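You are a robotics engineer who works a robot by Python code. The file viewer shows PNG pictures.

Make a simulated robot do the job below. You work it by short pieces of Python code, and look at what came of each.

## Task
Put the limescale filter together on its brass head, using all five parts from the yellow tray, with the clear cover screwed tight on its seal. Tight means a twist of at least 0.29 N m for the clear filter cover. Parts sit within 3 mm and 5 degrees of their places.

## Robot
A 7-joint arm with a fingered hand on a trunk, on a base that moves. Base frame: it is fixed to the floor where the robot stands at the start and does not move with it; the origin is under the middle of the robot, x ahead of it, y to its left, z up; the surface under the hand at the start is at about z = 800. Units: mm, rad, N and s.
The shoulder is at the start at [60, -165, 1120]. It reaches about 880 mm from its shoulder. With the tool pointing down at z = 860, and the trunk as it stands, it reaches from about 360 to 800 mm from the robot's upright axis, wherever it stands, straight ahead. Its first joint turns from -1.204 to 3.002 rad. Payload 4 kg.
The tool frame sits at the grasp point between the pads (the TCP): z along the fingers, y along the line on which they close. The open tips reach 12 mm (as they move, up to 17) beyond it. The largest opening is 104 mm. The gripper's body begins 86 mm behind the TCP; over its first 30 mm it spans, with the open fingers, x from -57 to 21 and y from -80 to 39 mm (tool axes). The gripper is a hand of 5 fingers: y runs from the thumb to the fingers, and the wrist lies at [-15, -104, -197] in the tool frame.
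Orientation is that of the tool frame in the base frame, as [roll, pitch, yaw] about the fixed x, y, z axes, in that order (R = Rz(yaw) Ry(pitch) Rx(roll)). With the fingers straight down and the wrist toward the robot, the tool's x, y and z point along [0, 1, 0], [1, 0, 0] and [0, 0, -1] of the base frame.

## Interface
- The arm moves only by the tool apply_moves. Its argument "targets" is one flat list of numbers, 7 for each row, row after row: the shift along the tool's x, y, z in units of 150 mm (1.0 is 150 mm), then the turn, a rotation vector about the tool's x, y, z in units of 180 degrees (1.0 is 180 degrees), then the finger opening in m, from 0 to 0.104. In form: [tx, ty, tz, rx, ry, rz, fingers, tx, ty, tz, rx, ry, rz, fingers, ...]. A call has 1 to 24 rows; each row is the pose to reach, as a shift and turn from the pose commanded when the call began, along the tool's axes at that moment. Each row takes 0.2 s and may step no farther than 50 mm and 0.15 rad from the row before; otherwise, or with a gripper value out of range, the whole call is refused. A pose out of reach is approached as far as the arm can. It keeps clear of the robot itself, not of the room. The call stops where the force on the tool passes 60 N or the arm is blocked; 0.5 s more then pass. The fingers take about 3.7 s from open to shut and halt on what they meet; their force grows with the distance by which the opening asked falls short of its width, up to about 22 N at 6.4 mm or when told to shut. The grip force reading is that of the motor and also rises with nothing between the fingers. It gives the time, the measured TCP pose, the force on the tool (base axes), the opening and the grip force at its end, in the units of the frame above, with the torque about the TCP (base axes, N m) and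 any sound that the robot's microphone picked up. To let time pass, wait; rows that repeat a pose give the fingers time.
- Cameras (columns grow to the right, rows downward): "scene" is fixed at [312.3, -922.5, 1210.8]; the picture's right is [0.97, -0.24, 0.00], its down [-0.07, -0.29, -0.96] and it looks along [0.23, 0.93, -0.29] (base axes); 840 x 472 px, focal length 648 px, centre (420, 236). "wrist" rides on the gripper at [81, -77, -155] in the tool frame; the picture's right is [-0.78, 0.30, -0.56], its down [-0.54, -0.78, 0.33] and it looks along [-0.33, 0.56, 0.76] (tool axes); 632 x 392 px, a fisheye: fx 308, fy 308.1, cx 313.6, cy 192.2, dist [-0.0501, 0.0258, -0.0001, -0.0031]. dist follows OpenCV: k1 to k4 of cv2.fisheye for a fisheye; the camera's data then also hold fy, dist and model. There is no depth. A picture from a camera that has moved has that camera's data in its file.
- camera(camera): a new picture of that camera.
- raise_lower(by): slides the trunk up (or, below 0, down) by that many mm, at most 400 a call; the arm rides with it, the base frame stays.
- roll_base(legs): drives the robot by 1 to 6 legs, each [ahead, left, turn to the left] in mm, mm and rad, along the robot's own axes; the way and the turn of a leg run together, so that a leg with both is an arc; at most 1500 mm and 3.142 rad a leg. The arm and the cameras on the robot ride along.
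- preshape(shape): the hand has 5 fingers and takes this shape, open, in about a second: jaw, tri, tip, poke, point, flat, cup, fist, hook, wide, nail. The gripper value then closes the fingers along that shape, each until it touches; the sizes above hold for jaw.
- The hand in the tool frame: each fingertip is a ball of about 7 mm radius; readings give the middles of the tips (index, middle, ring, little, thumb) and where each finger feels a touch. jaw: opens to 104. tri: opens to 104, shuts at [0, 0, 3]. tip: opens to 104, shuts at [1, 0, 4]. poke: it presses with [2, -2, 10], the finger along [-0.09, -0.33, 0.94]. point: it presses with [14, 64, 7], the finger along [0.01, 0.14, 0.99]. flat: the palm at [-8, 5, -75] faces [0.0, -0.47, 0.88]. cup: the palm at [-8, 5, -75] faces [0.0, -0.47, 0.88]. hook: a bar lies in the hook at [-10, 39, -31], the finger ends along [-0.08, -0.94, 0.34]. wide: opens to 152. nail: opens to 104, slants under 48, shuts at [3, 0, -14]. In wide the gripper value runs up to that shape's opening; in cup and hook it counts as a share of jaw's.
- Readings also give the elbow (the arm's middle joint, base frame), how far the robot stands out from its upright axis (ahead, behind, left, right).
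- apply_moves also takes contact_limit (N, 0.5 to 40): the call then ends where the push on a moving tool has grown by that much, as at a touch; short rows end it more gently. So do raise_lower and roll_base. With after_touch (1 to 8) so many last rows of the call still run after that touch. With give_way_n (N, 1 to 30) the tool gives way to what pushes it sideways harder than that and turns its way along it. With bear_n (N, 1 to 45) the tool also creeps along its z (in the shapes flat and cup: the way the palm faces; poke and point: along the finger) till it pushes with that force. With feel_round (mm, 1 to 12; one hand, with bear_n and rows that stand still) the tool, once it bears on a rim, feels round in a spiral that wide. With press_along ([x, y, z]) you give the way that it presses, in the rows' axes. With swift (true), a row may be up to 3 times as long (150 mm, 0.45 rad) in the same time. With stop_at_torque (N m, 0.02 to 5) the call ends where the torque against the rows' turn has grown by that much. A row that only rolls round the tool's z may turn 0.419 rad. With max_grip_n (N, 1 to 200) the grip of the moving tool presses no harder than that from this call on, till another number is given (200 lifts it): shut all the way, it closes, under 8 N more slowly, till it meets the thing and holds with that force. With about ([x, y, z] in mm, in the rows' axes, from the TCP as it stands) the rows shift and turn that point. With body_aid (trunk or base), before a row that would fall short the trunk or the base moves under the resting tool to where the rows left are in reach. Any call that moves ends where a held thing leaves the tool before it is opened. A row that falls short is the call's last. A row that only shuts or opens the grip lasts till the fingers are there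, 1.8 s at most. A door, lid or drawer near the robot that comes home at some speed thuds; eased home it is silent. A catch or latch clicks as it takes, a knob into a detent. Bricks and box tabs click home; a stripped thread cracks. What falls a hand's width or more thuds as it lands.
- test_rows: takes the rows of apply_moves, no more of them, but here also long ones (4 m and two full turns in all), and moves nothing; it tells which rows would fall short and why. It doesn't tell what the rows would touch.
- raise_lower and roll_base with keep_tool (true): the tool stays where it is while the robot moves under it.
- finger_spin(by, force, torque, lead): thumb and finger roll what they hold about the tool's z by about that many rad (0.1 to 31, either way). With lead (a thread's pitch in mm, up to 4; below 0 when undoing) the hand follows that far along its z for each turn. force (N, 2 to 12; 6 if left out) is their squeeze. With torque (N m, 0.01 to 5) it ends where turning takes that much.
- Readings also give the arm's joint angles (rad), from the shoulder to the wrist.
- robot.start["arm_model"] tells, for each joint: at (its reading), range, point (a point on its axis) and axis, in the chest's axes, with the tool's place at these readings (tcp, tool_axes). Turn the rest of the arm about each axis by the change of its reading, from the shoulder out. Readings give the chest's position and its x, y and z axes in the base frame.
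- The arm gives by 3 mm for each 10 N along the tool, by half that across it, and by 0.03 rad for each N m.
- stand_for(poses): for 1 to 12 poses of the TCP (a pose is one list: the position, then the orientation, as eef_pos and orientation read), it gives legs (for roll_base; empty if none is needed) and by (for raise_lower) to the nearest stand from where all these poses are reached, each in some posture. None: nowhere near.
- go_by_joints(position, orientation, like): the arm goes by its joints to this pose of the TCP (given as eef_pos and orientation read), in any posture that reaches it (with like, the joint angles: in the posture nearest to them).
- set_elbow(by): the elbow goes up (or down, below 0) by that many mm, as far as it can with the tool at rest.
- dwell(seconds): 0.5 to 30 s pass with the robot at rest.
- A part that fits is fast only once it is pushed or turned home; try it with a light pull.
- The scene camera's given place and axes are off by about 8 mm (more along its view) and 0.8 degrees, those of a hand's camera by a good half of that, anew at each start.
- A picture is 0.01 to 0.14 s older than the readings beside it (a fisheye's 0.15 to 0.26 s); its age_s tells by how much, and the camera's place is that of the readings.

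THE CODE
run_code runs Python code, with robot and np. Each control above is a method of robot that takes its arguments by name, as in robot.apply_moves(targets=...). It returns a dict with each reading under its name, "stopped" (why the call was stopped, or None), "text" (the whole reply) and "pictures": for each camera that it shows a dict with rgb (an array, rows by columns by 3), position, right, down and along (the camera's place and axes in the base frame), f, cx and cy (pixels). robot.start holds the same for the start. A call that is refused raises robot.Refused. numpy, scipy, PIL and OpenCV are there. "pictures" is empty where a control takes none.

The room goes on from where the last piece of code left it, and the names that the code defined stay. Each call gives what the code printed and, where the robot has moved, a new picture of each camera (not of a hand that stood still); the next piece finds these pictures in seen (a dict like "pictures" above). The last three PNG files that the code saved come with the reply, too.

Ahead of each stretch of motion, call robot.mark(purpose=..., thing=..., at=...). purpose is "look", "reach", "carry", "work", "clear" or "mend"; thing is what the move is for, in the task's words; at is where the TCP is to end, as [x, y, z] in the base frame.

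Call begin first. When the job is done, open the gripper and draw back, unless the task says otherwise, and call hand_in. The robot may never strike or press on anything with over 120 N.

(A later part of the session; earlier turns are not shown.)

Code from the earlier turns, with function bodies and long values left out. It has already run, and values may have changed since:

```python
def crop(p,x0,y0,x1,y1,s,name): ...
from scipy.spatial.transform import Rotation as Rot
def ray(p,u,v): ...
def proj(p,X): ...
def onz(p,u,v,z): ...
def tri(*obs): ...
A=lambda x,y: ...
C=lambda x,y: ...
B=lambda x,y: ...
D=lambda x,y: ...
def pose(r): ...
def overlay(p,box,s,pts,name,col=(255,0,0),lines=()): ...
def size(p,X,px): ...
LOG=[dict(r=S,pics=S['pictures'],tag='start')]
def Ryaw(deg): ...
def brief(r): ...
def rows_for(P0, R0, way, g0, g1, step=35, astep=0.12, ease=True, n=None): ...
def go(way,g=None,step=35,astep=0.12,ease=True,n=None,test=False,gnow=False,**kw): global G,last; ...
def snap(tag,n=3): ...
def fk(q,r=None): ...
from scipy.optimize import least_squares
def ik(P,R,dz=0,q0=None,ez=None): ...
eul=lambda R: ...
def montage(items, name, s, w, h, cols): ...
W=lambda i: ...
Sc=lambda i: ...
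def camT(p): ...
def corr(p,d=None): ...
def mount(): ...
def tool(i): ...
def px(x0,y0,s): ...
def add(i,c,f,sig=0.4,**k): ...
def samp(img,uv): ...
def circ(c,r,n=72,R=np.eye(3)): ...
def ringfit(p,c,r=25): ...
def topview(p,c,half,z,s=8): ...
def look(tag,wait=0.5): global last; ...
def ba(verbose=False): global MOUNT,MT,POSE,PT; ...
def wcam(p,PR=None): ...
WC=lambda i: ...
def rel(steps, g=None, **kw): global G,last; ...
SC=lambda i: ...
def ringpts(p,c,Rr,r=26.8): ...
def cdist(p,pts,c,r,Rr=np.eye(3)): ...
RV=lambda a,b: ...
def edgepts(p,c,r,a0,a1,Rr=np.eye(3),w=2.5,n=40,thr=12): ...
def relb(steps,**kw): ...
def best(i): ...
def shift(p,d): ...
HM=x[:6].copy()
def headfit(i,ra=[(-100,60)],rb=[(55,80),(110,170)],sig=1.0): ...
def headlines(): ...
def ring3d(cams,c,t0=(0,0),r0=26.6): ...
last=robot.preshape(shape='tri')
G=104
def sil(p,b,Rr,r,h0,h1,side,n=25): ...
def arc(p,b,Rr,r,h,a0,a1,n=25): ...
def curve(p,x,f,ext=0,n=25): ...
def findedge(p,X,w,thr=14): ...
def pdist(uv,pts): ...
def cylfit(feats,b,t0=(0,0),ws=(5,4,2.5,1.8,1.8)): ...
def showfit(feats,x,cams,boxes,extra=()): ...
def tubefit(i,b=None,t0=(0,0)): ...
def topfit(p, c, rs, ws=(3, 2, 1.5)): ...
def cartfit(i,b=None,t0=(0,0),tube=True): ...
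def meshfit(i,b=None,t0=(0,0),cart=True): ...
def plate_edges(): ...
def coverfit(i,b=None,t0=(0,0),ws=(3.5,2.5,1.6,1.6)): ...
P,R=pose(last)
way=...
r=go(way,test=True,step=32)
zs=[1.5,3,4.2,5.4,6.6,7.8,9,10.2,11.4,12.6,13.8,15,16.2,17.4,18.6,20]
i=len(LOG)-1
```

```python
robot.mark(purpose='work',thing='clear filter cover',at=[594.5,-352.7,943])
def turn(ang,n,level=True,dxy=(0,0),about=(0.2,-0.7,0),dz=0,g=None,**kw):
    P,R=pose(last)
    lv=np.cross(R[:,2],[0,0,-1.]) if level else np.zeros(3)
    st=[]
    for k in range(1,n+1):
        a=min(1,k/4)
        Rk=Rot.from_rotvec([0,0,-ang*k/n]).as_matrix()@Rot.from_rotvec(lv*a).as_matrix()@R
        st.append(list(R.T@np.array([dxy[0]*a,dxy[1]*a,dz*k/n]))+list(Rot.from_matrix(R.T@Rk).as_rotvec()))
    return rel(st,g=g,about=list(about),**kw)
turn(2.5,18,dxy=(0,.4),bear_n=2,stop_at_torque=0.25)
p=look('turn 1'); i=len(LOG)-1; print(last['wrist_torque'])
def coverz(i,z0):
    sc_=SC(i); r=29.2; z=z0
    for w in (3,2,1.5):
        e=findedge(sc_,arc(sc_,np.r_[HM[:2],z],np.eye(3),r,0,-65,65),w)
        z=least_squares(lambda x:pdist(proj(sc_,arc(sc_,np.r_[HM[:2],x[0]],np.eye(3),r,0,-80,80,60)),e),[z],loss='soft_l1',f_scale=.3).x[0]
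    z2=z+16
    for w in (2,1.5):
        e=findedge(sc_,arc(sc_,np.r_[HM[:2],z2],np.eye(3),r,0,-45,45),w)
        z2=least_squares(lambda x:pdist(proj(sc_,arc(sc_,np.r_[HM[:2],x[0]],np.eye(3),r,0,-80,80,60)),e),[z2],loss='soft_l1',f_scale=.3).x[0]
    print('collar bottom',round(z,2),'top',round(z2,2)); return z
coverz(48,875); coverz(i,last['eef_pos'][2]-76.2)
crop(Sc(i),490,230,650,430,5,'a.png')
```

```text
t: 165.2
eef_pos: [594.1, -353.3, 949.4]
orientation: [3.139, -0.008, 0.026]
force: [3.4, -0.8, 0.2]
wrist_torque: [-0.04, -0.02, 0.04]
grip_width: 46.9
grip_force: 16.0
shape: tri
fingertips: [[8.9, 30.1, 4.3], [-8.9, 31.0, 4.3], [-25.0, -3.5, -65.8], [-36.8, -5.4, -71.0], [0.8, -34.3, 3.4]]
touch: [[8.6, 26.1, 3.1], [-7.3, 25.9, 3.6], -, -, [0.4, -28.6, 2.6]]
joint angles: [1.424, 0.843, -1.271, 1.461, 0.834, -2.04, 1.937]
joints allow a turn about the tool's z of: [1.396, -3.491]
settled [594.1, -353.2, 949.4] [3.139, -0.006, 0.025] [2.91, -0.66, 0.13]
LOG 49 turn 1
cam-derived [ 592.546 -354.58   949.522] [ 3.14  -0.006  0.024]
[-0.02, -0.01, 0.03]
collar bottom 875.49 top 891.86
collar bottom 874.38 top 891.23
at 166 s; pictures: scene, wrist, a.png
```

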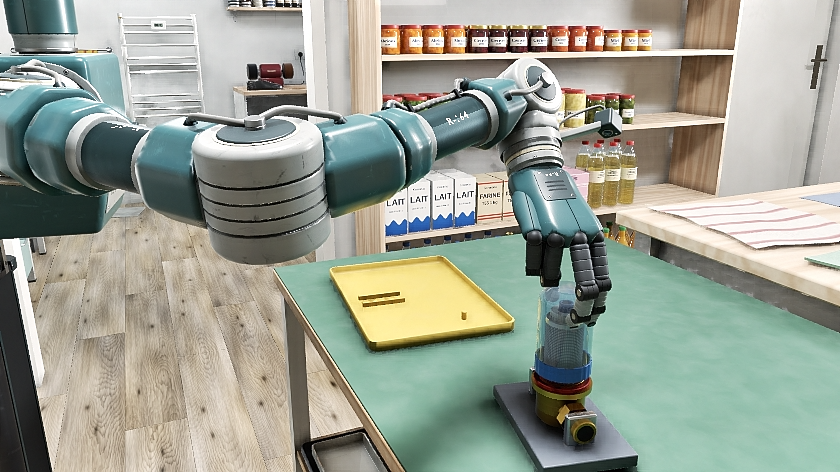

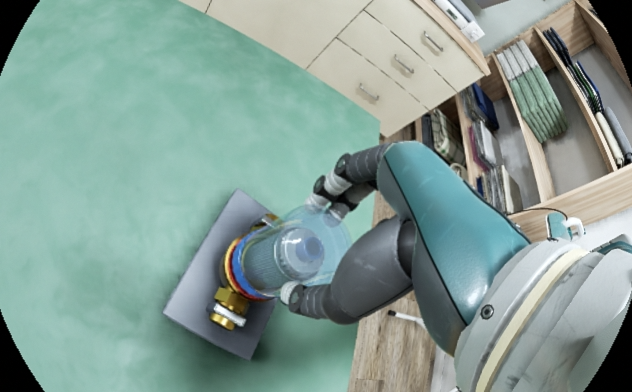

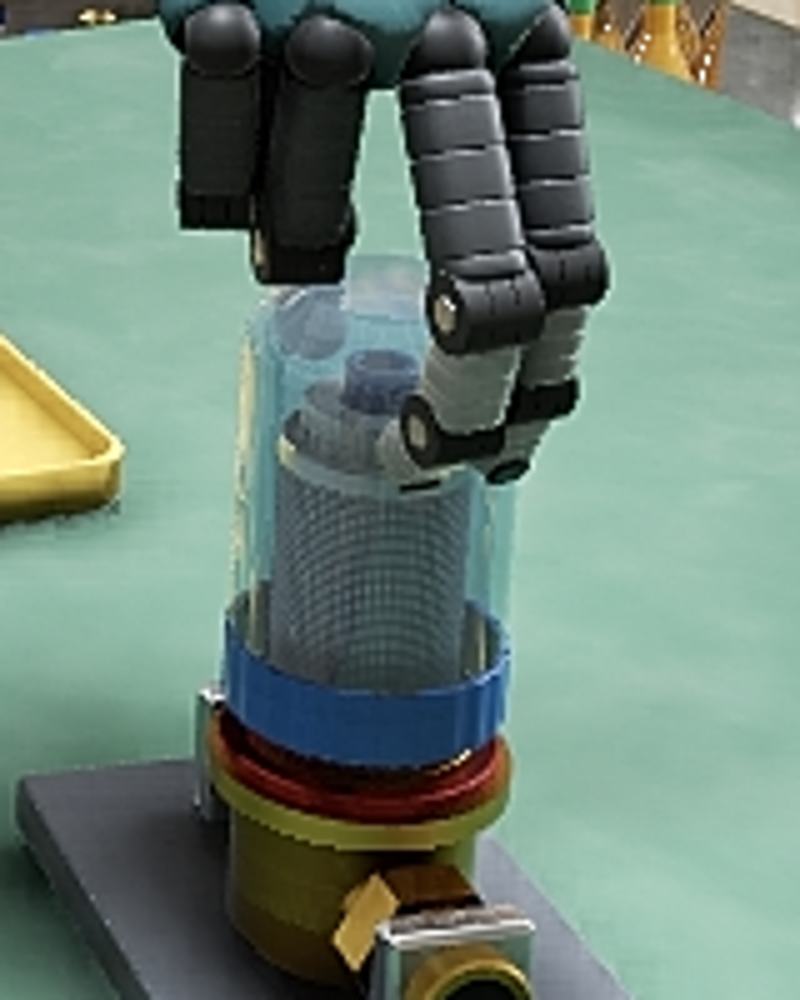

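```python
def short(r): print({k:r.get(k) for k in('t','eef_pos','orientation','force','wrist_torque','grip_width','grip_force','stopped')},[l for l in r['text'].split('\n') if any(w in l for w in('sound','hear','click','crack','reach','thud'))])
def ease(n): 
    s=np.arange(1,n+1)/n; return .6*s+.4*(3*s*s-2*s**3)
def back(ang,grip,zt=None):
    global last,G
    i=len(LOG)-1; P,R=best(i)
    d=np.r_[HM[:2]-P[:2],0 if zt is None else zt-P[2]]; d[:2]=np.clip(d[:2]*.7,-1.2,1.2)
    lv=np.cross(R[:,2],[0,0,-1.])*.6
    t=list(R.T@d/150); R1=Rot.from_rotvec(R.T@lv)
    rows=[0,0,0,0,0,0,.066]+t+list(R1.as_rotvec()/np.pi)+[.066]
    for s in ease(11): rows+=t+list((R1*Rot.from_rotvec([0,0,-ang*s])).as_rotvec()/np.pi)+[.066]
    rows+=rows[-7:]
    rows+=rows[-7:-1]+[0.]
    last=robot.apply_moves(targets=[float(a) for a in rows],max_grip_n=grip); G=0; short(last); print(last.get('touch'))
def stroke(ang,n,tq,**kw):
    global last
    rows=[]
    for s in ease(n): rows+=[0,0,0,0,0,ang*s/np.pi,0]
    last=robot.apply_moves(targets=[float(a) for a in rows],bear_n=2,stop_at_torque=tq,**kw); short(last); print(last['joint angles'])
back(2.8,10)
if not last['stopped'] and last['grip_force']>5:
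    stroke(2.6,13,0.2)
    p=snap('turn 2'); i=len(LOG)-1
    coverz(i,873)
    crop(Sc(i),490,230,650,430,5,'a.png')
```

```text
{'t': 171.1, 'eef_pos': [594.3, -354.0, 949.0], 'orientation': [3.14, -0.005, 2.828], 'force': [0.4, 2.0, 0.4], 'wrist_torque': [0.04, 0.01, 0.03], 'grip_width': 49.4, 'grip_force': 10.4, 'stopped': None} []
[[6.4, 26.4, 3.9], [-7.9, 27.2, 3.8], None, None, [0.3, -28.0, 3.4]]
{'t': 174.1, 'eef_pos': [595.9, -355.2, 946.5], 'orientation': [3.141, 0.0, 0.222], 'force': [2.7, -1.6, 1.4], 'wrist_torque': [-0.04, -0.01, 0.09], 'grip_width': 49.3, 'grip_force': 10.3, 'stopped': None} []
[1.408, 0.897, -1.265, 1.541, 0.819, -1.946, 1.787]
LOG 50 turn 2
collar bottom 872.99 top 889.45
at 174 s; pictures: scene, wrist, a.png
```

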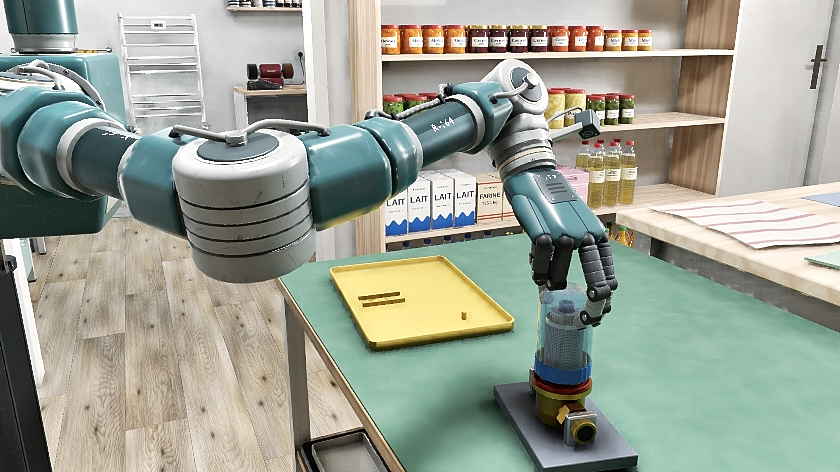

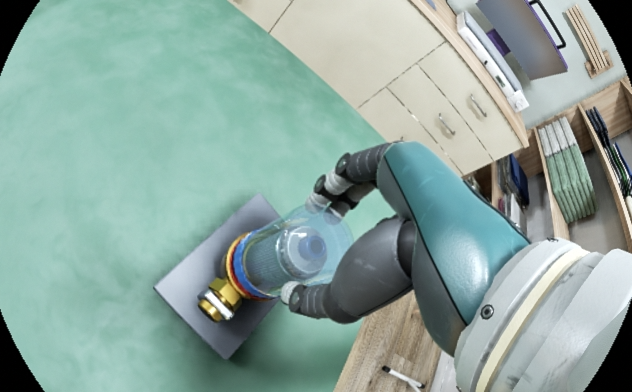

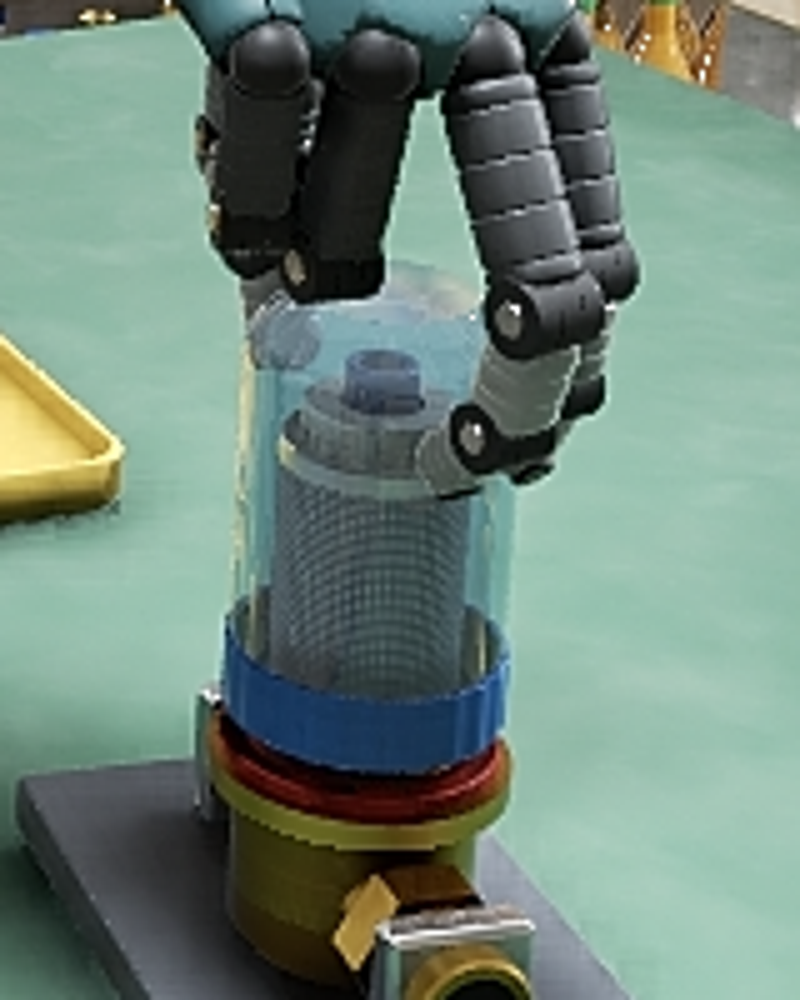

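```python
z=873.0
for k in range(3):
    back(2.6,10,zt=z+75)
    if last['stopped'] or last['grip_force']<5: break
    stroke(2.6,13,0.2)
    p=snap(f'turn {3+k}'); i=len(LOG)-1
    z=coverz(i,z-1.2)
    if last['stopped'] or abs(last['wrist_torque'][2])>.15 or z<869: break
crop(Sc(i),490,230,650,430,5,'a.png')
```

```text
{'t': 179.4, 'eef_pos': [592.7, -352.1, 946.7], 'orientation': [3.139, -0.005, 2.824], 'force': [1.0, 0.7, -0.8], 'wrist_torque': [0.0, 0.04, 0.0], 'grip_width': 49.7, 'grip_force': 9.7, 'stopped': None} []
[[6.3, 25.8, 4.0], [-7.2, 27.0, 4.3], None, None, [-0.7, -29.1, 2.3]]
{'t': 182.5, 'eef_pos': [595.3, -353.5, 946.4], 'orientation': [3.139, -0.01, 0.23], 'force': [6.9, -2.8, 0.2], 'wrist_torque': [-0.03, -0.09, 0.04], 'grip_width': 49.0, 'grip_force': 10.2, 'stopped': None} []
[1.354, 0.894, -1.196, 1.557, 0.773, -1.96, 1.772]
LOG 51 turn 3
collar bottom 871.93 top 888.41
{'t': 189.9, 'eef_pos': [590.8, -351.2, 947.0], 'orientation': [3.141, -0.011, 2.825], 'force': [-1.7, 0.6, 0.2], 'wrist_torque': [0.03, -0.01, 0.02], 'grip_width': 48.8, 'grip_force': 9.6, 'stopped': None} []
[[7.1, 24.9, 4.0], [-8.0, 26.3, 4.2], None, None, [-0.4, -29.3, 3.4]]
{'t': 193.0, 'eef_pos': [594.2, -353.4, 945.6], 'orientation': [3.138, -0.004, 0.231], 'force': [8.1, -1.8, 0.8], 'wrist_torque': [-0.02, -0.06, 0.06], 'grip_width': 47.8, 'grip_force': 10.7, 'stopped': None} []
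[1.295, 0.878, -1.105, 1.56, 0.717, -1.995, 1.731]
LOG 52 turn 4
collar bottom 870.54 top 887.25
{'t': 199.4, 'eef_pos': [590.7, -351.3, 942.7], 'orientation': [-3.138, -0.015, 2.826], 'force': [-0.6, 0.4, 0.7], 'wrist_torque': [0.0, 0.03, 0.03], 'grip_width': 48.7, 'grip_force': 10.5, 'stopped': None} []
[[6.5, 24.5, 3.6], [-8.2, 26.8, 3.7], None, None, [0.3, -27.3, 3.6]]
{'t': 202.4, 'eef_pos': [594.9, -353.6, 941.1], 'orientation': [3.142, -0.009, 0.23], 'force': [9.3, -4.1, 5.2], 'wrist_torque': [-0.01, -0.08, 0.04], 'grip_width': 48.5, 'grip_force': 10.4, 'stopped': None} []
[1.241, 0.86, -1.031, 1.56, 0.672, -2.009, 1.709]
LOG 53 turn 5
collar bottom 869.48 top 885.92
at 202 s; pictures: scene, wrist, a.png
```

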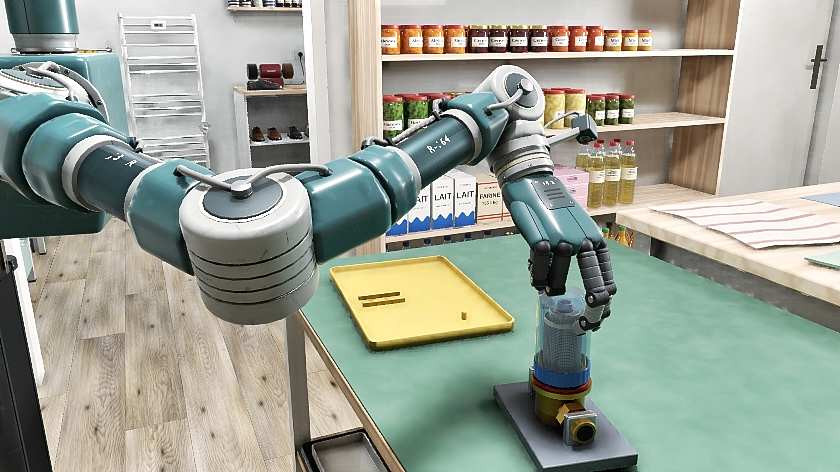

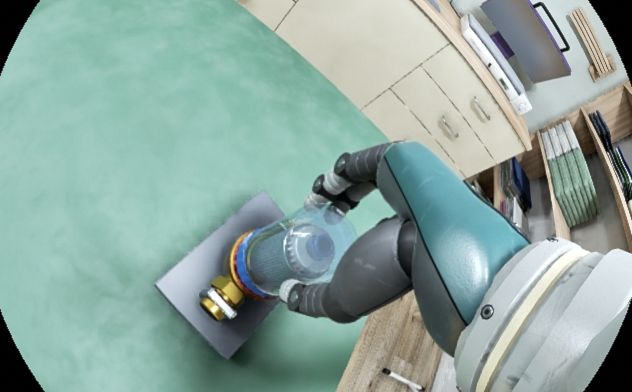

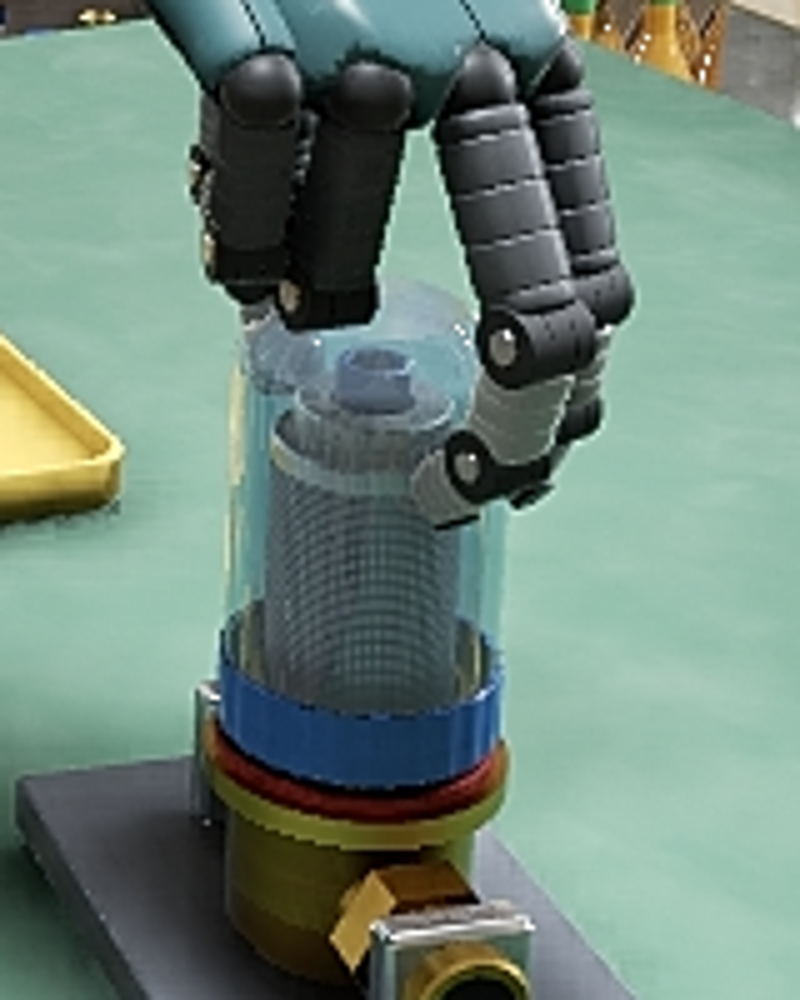

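```python
def back2(ang,d,n=10):
    global last,G
    P,R=best(len(LOG)-1)
    lv=np.cross(R[:,2],[0,0,-1.])*.0
    t=list(R.T@np.array(d,float)/150); R1=Rot.from_rotvec(R.T@lv)
    rows=[a*.5 for a in t[:2]]+[0,0,0,0,.066]+t+list(R1.as_rotvec()/np.pi)+[.066]
    for s in ease(n): rows+=t+list((R1*Rot.from_rotvec([0,0,-ang*s])).as_rotvec()/np.pi)+[.066]
    last=robot.apply_moves(targets=[float(a) for a in rows]); G=66; short(last)
back2(2.3,[3.0,-2.0,2.5])
p=look('rewound'); i=len(LOG)-1
wc,PR=headfit(i,ra=[],rb=[(140,250)],sig=.8); print(PR[1][:,2])
coverz(i,869.5)
montage([(Sc(48),485,340),(Sc(53),485,340),(Sc(i),485,340),(Sc(1),485,340)],'a.png',4,160,132,2)
overlay(wc,(175,185,375,360),6,[],'b.png',(255,0,255),headlines()+[np.array(plate_edges()+plate_edges()[:1]),circ([HM[0],HM[1],951],7.2)])
```

```text
{'t': 205.3, 'eef_pos': [595.1, -354.0, 942.8], 'orientation': [-3.139, -0.009, 2.531], 'force': [1.0, 0.8, -0.4], 'wrist_torque': [0.0, 0.02, 0.0], 'grip_width': 67.2, 'grip_force': 0.1, 'stopped': None} []
settled [594.9, -353.7, 941.9] [-3.136, -0.01, 2.53] [-0.36, 0.14, -0.05]
LOG 54 rewound
cam-derived [ 594.107 -353.536  942.227] [-3.136 -0.009  2.527]
tool shift [-0.1    0.151 -0.015] res 0.3426765618485862 TCP [ 594.404 -353.467  942.049]
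[-0.011  0.001 -1.   ]
collar bottom 868.86 top 885.68
at 206 s; pictures: scene, wrist, a.png, b.png
```

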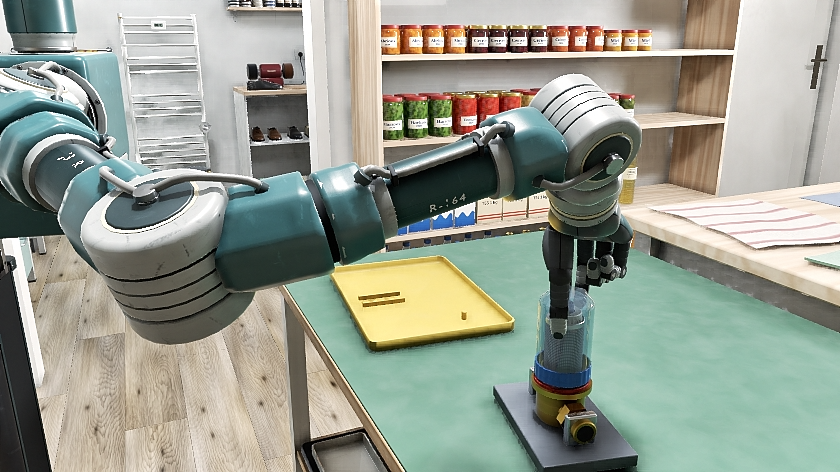

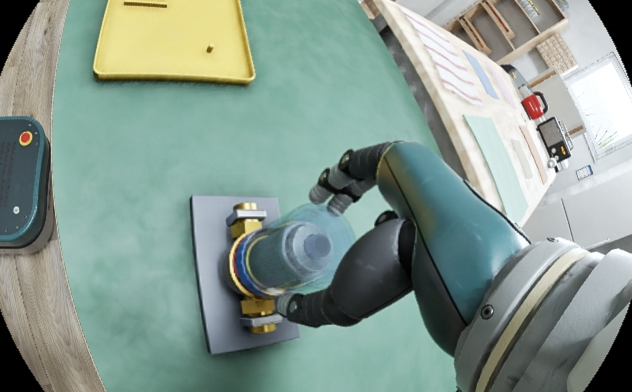

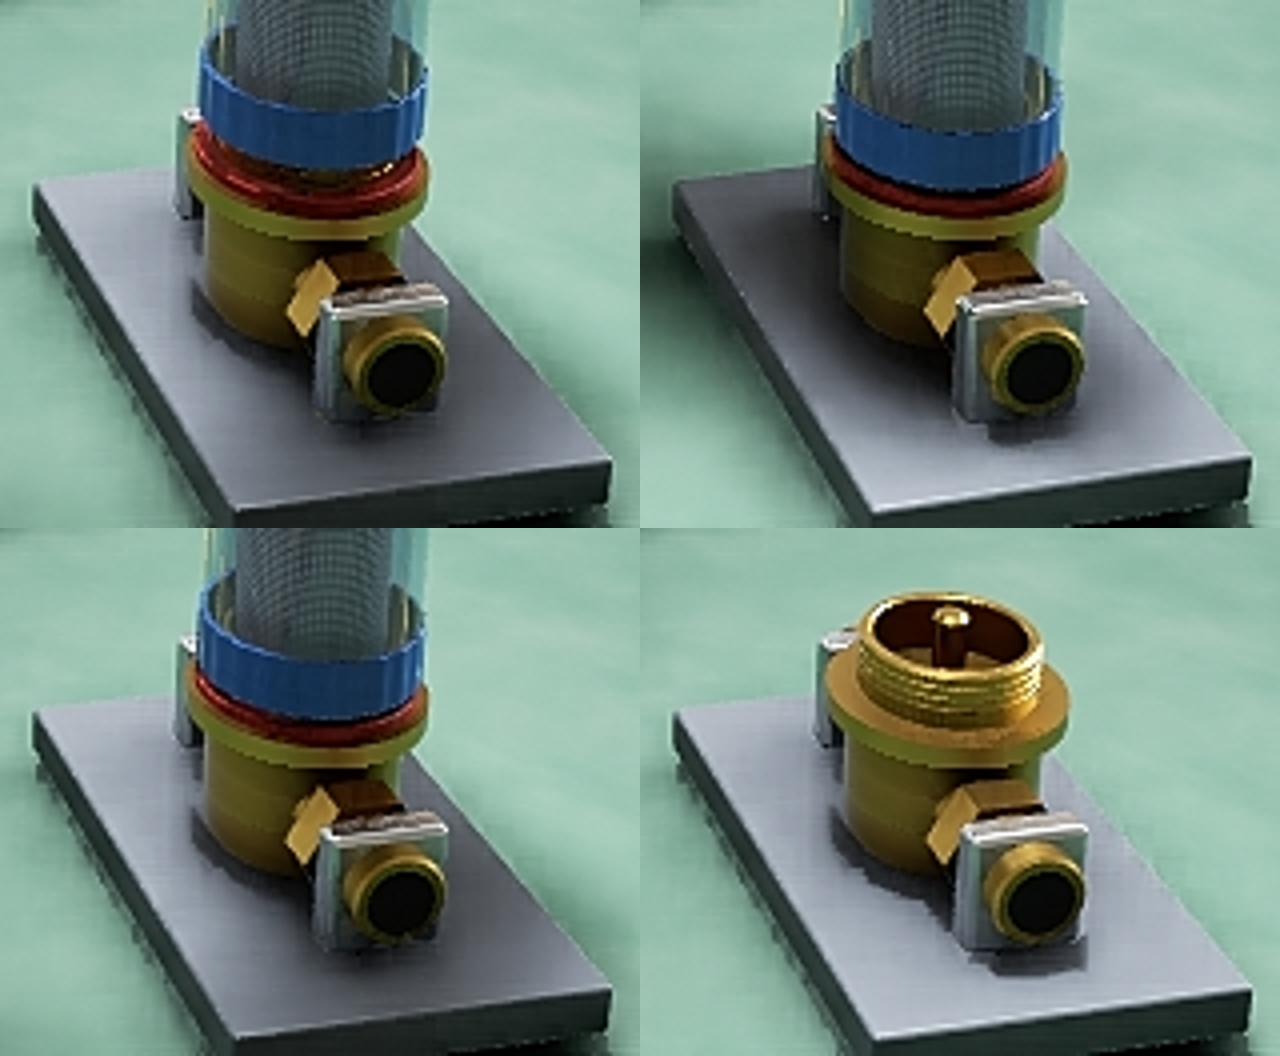

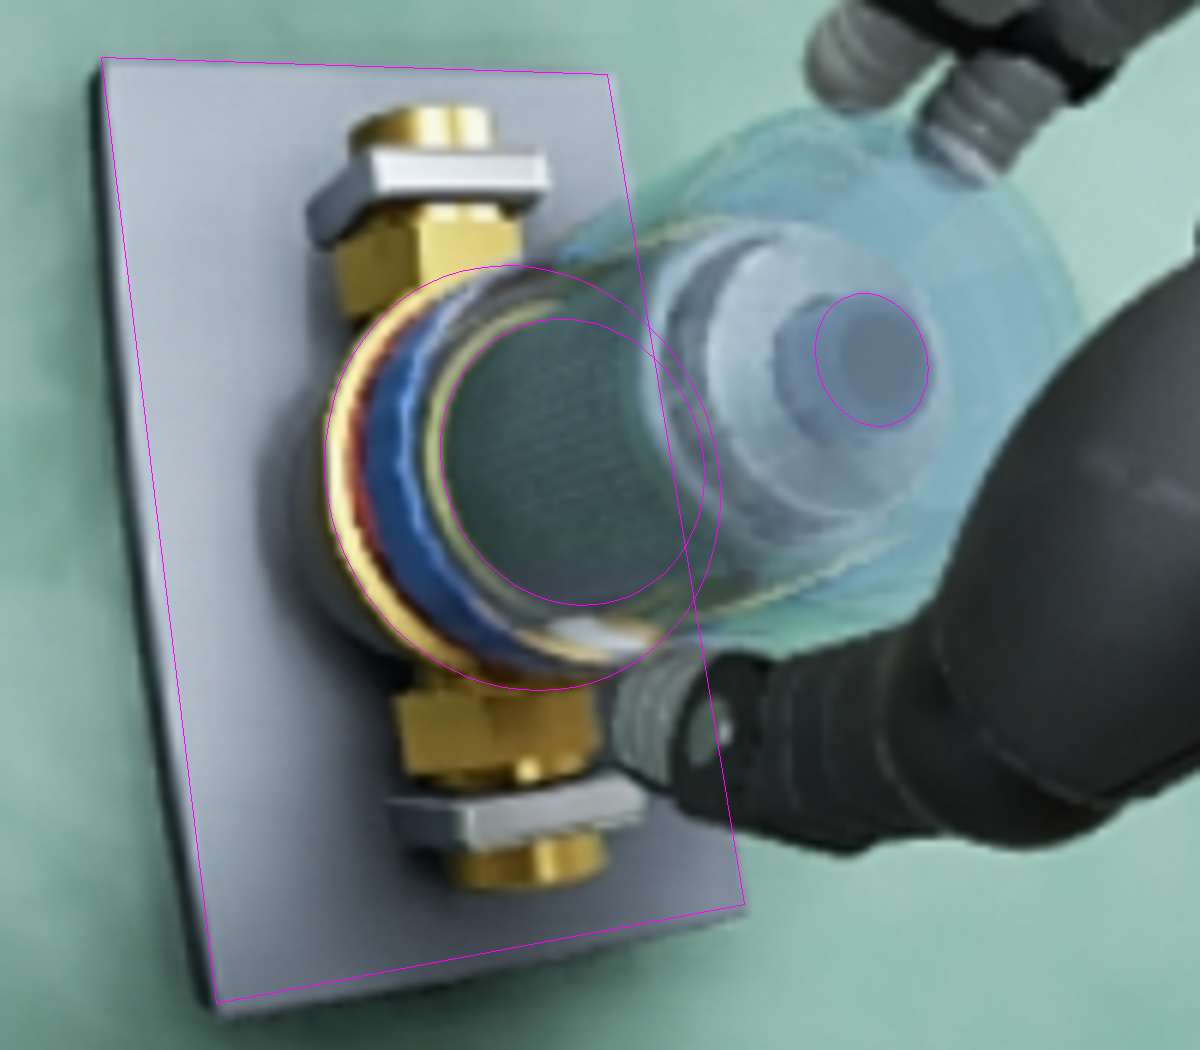

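```python
relb([(0,0,1,0,-.008,0)],g=0,max_grip_n=12)
stroke(2.2,14,0.2)
p=look('turn 6'); i=len(LOG)-1; print(last['wrist_torque'],last.get('touch'))
z=coverz(i,868)
crop(Sc(i),490,230,650,430,5,'a.png')
```

```text
t: 206.4
eef_pos: [593.5, -354.0, 942.7]
orientation: [-3.139, -0.003, 2.527]
force: [1.0, -0.3, 0.1]
wrist_torque: [-0.01, 0.02, -0.01]
grip_width: 56.8
grip_force: 0.0
shape: tri
fingertips: [[8.0, 34.1, 4.1], [-9.5, 34.6, 4.3], [-25.2, -6.0, -56.2], [-36.6, -8.2, -62.5], [-0.5, -37.2, 3.4]]
touch: [-, [-7.5, 27.6, 4.4], -, -, -]
joint angles: [1.178, 1.054, -0.881, 1.251, 1.754, -1.396, -0.845]
joints allow a turn about the tool's z of: [3.84, -1.047]
{'t': 209.7, 'eef_pos': [595.1, -353.6, 941.4], 'orientation': [-3.139, 0.0, 0.328], 'force': [2.5, 0.2, 1.7], 'wrist_torque': [-0.07, -0.04, 0.02], 'grip_width': 47.9, 'grip_force': 12.0, 'stopped': None} []
[1.199, 0.871, -0.977, 1.58, 0.644, -1.972, 1.602]
settled [595.1, -353.6, 941.3] [-3.139, 0.0, 0.328] [2.34, -1.32, 2.23]
LOG 55 turn 6
cam-derived [ 594.291 -355.55   942.53 ] [-3.139  0.003  0.326]
[0.01, -0.01, 0.06] [[7.4, 27.4, 4.1], [-6.9, 26.6, 3.4], None, None, [0.6, -28.7, 2.8]]
collar bottom 868.41 top 884.95
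at 210 s; pictures: scene, wrist, a.png
```

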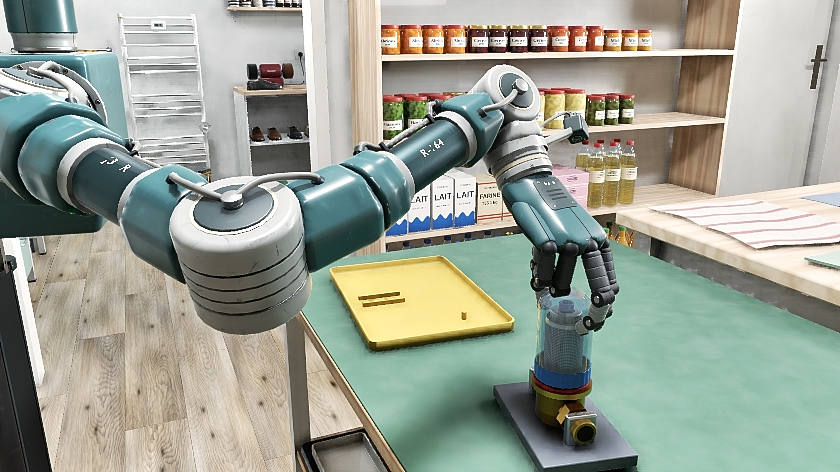

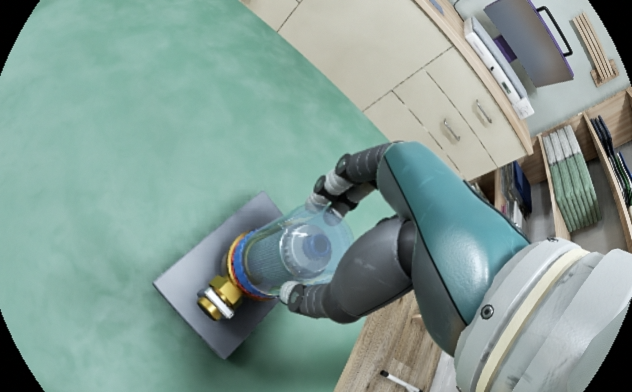

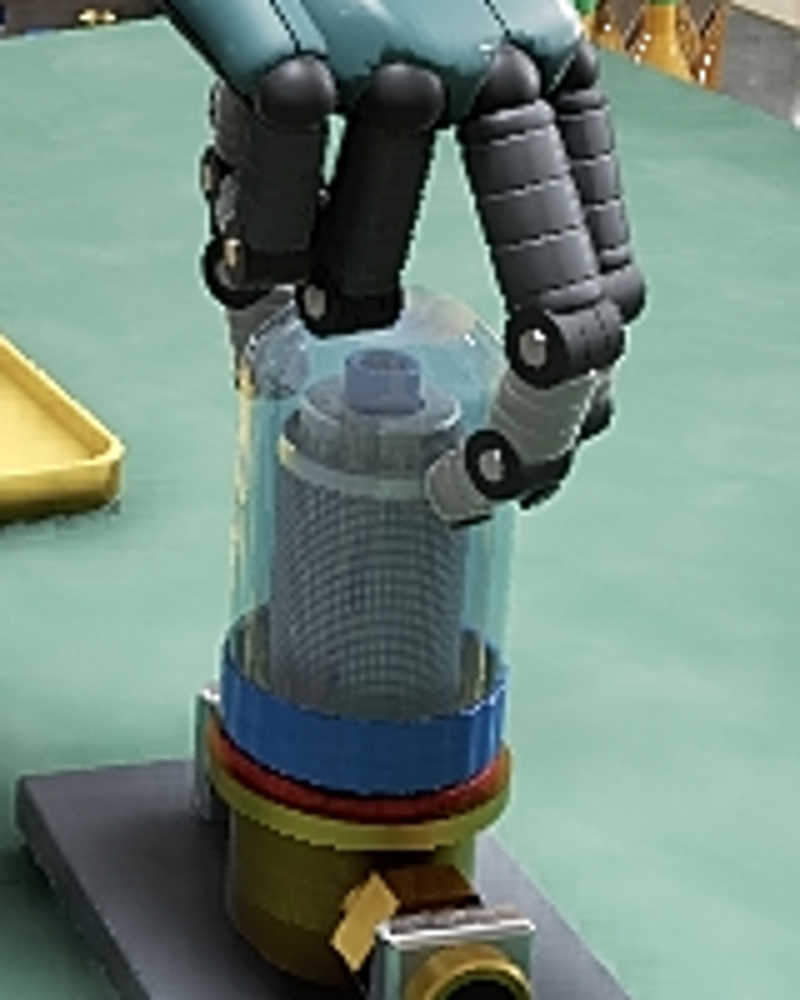

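```python
def regrip(ang,d,grip,n=9):
    global last,G
    P,R=best(len(LOG)-1); t=list(R.T@np.array(d,float)/150)
    rows=[0,0,0,0,0,0,.066]
    for s in ease(n): rows+=t+[0,0,-ang*s/np.pi,.066]
    rows+=rows[-7:]; rows+=rows[-7:-1]+[0.]
    last=robot.apply_moves(targets=[float(a) for a in rows],max_grip_n=grip); G=0; short(last); print(last.get('touch'))
regrip(2.2,[.6,-.2,1.0],18)
if not last['stopped'] and last['grip_force']>5:
    stroke(2.2,22,0.2)
    p=look('turn 7'); i=len(LOG)-1; print(last['wrist_torque'],last.get('touch'))
    z=coverz(i,867.5)
    crop(Sc(i),490,230,650,430,5,'a.png')
```

```text
{'t': 215.0, 'eef_pos': [595.8, -352.9, 941.4], 'orientation': [3.142, -0.002, 2.526], 'force': [1.1, -0.2, 0.4], 'wrist_torque': [0.05, -0.04, 0.01], 'grip_width': 46.9, 'grip_force': 18.0, 'stopped': None} []
[[7.5, 27.0, 3.4], [-7.8, 25.4, 4.5], None, None, [-0.3, -29.2, 2.3]]
{'t': 219.8, 'eef_pos': [595.3, -354.5, 941.5], 'orientation': [3.141, -0.003, 0.326], 'force': [-0.1, -2.7, 2.3], 'wrist_torque': [0.03, 0.04, 0.06], 'grip_width': 46.8, 'grip_force': 17.6, 'stopped': None} []
[1.157, 0.855, -0.915, 1.585, 0.6, -1.986, 1.578]
settled [595.3, -354.5, 941.5] [3.141, -0.003, 0.326] [-0.46, -2.05, 2.03]
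LOG 56 turn 7
cam-derived [ 594.058 -355.239  940.827] [ 3.141 -0.002  0.325]
[0.01, 0.01, 0.05] [[7.8, 26.8, 3.7], [-7.9, 25.5, 4.5], None, None, [0.9, -28.8, 3.3]]
collar bottom 867.47 top 883.79
at 220 s; pictures: scene, wrist, a.png
```

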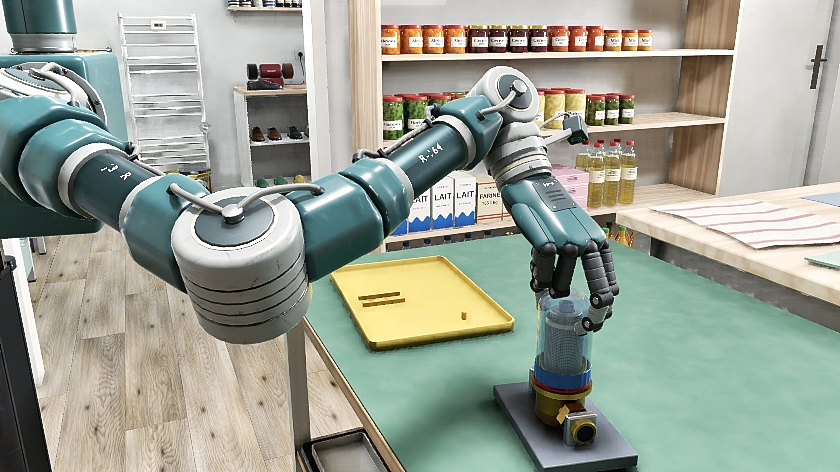

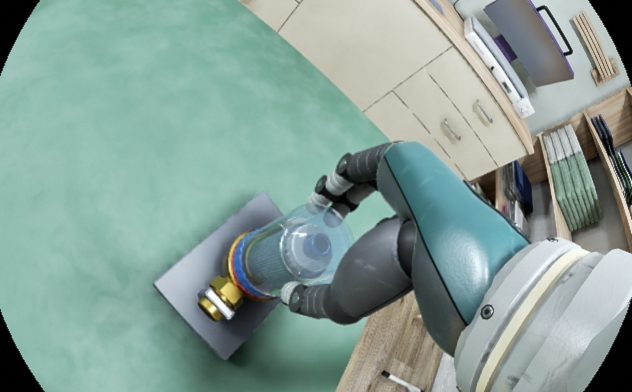

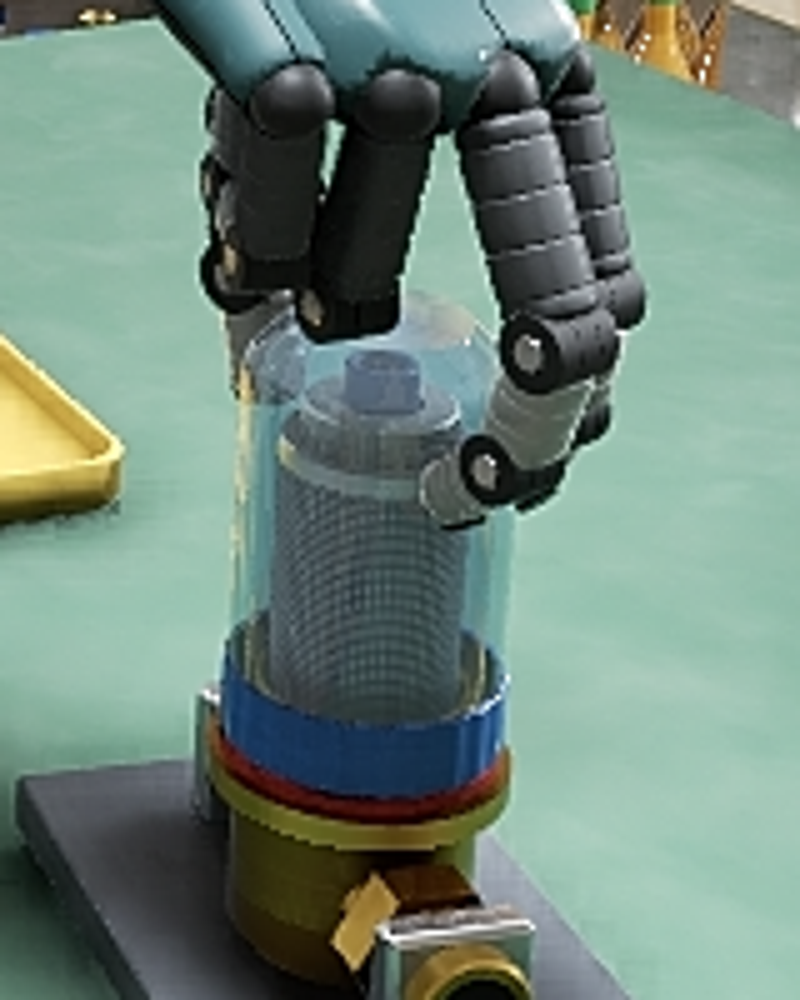

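```python
regrip(2.2,[0,-.2,.8],18)
if not last['stopped'] and last['grip_force']>5:
    stroke(2.2,24,0.2)
    p=look('turn 8'); i=len(LOG)-1; print(last['wrist_torque'],last.get('touch'))
    z=coverz(i,866.7)
    crop(Sc(i),490,230,650,430,5,'a.png')
```

```text
{'t': 225.0, 'eef_pos': [595.0, -353.1, 940.8], 'orientation': [3.139, -0.005, 2.526], 'force': [-0.4, 0.4, 0.5], 'wrist_torque': [0.04, 0.0, 0.07], 'grip_width': 47.0, 'grip_force': 18.2, 'stopped': None} []
[[7.3, 25.0, 3.8], [-9.3, 26.1, 4.3], None, None, [0.6, -28.7, 3.0]]
{'t': 229.6, 'eef_pos': [596.2, -354.3, 940.3], 'orientation': [3.137, -0.005, 0.699], 'force': [2.8, -0.1, 0.2], 'wrist_torque': [0.01, -0.04, 0.22], 'grip_width': 45.9, 'grip_force': 18.0, 'stopped': 'stopped in row 21: the torque grew by the amount asked; the commanded pose is now the measured one'} []
[1.087, 0.956, -0.855, 1.693, 0.66, -1.768, 1.29]
settled [596.2, -354.3, 940.3] [3.139, -0.005, 0.699] [2.54, -0.61, 0.17]
LOG 57 turn 8
cam-derived [ 595.164 -354.123  938.105] [ 3.139 -0.003  0.696]
[-0.05, -0.02, 0.21] [[8.0, 26.2, 4.0], [-8.2, 26.9, 4.8], None, None, [-1.4, -29.3, 2.6]]
collar bottom 866.63 top 883.1
at 230 s; pictures: scene, wrist, a.png
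```

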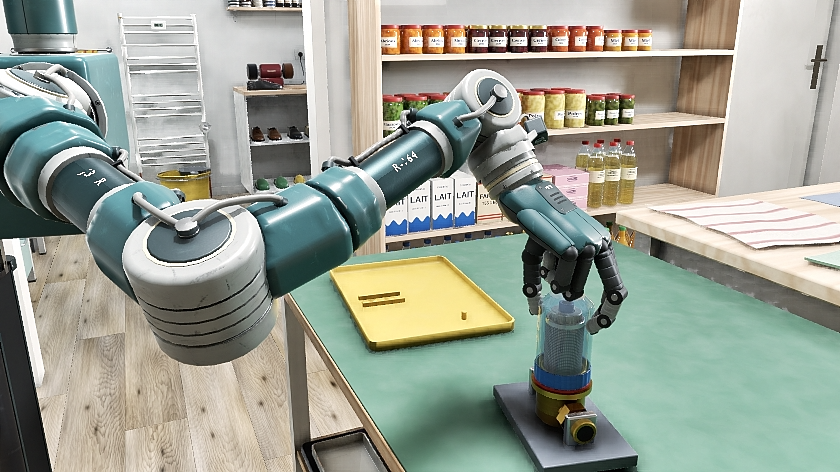

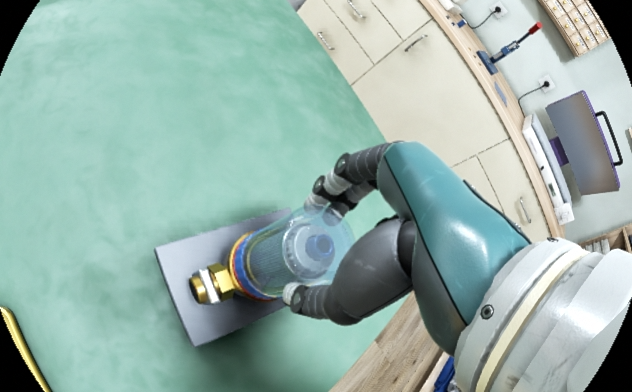

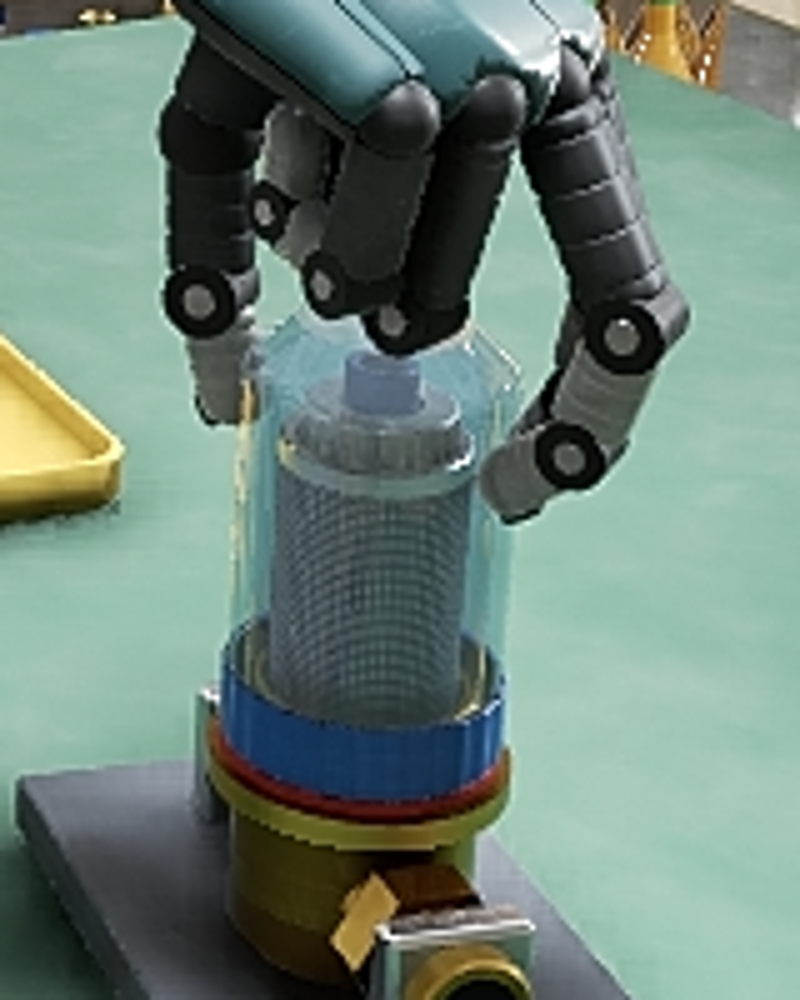

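```python
rows=[]
for k in range(1,15): rows+=[0,0,0,0,0,.03*k/np.pi,0]
last=robot.apply_moves(targets=rows,bear_n=4,stop_at_torque=0.21,max_grip_n=22); short(last); print(last['joint angles'])
p=look('tighten'); i=len(LOG)-1; print(last['text'])
z=coverz(i,866.5)
crop(Sc(i),480,230,660,472,4.5,'a.png')
```

```text
{'t': 231.4, 'eef_pos': [596.7, -354.0, 940.3], 'orientation': [3.136, -0.005, 0.648], 'force': [0.8, -1.0, 1.1], 'wrist_torque': [-0.04, -0.04, 0.38], 'grip_width': 44.3, 'grip_force': 21.6, 'stopped': 'stopped in row 3: the torque grew by the amount asked; the commanded pose is now the measured one'} []
[1.091, 0.939, -0.857, 1.681, 0.642, -1.799, 1.328]
settled [595.7, -353.3, 937.9] [3.138, -0.005, 0.648] [0.27, -0.65, 0.68]
LOG 58 tighten
cam-derived [ 596.007 -354.703  939.91 ] [ 3.138 -0.006  0.651]
t: 231.9
eef_pos: [595.7, -353.3, 937.9]
orientation: [3.138, -0.005, 0.648]
force: [-0.4, -1.7, 1.4]
mean force: [0.27, -0.65, 0.68]
wrist_torque: [0.0, -0.01, 0.41]
grip_width: 44.5
grip_force: 21.7
shape: tri
fingertips: [[8.8, 30.3, 4.0], [-8.1, 30.9, 4.2], [-25.0, -5.4, -65.2], [-36.9, -4.2, -69.8], [-1.3, -32.5, 3.3]]
touch: [[7.5, 25.7, 4.0], [-8.0, 26.7, 4.7], -, -, [-0.8, -28.9, 2.7]]
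joint angles: [1.093, 0.937, -0.855, 1.679, 0.642, -1.799, 1.326]
elbow: [253.4, -426.2, 1037.3]
trunk travel left (down, up): [-620.0, 290.0]
robot x, y, heading: [0.4, 0.8, 0.003]
stands out: [644.0, 240.0, 240.0, 513.0]
chest position: [3.2, -4.3, 1124.2]
chest axes: [[1.0, -0.0002, -0.0024], [0.0002, 1.0, 0.0035], [0.0024, -0.0035, 1.0]]
collar bottom 866.63 top 883.03
at 232 s; pictures: scene, wrist, a.png
```

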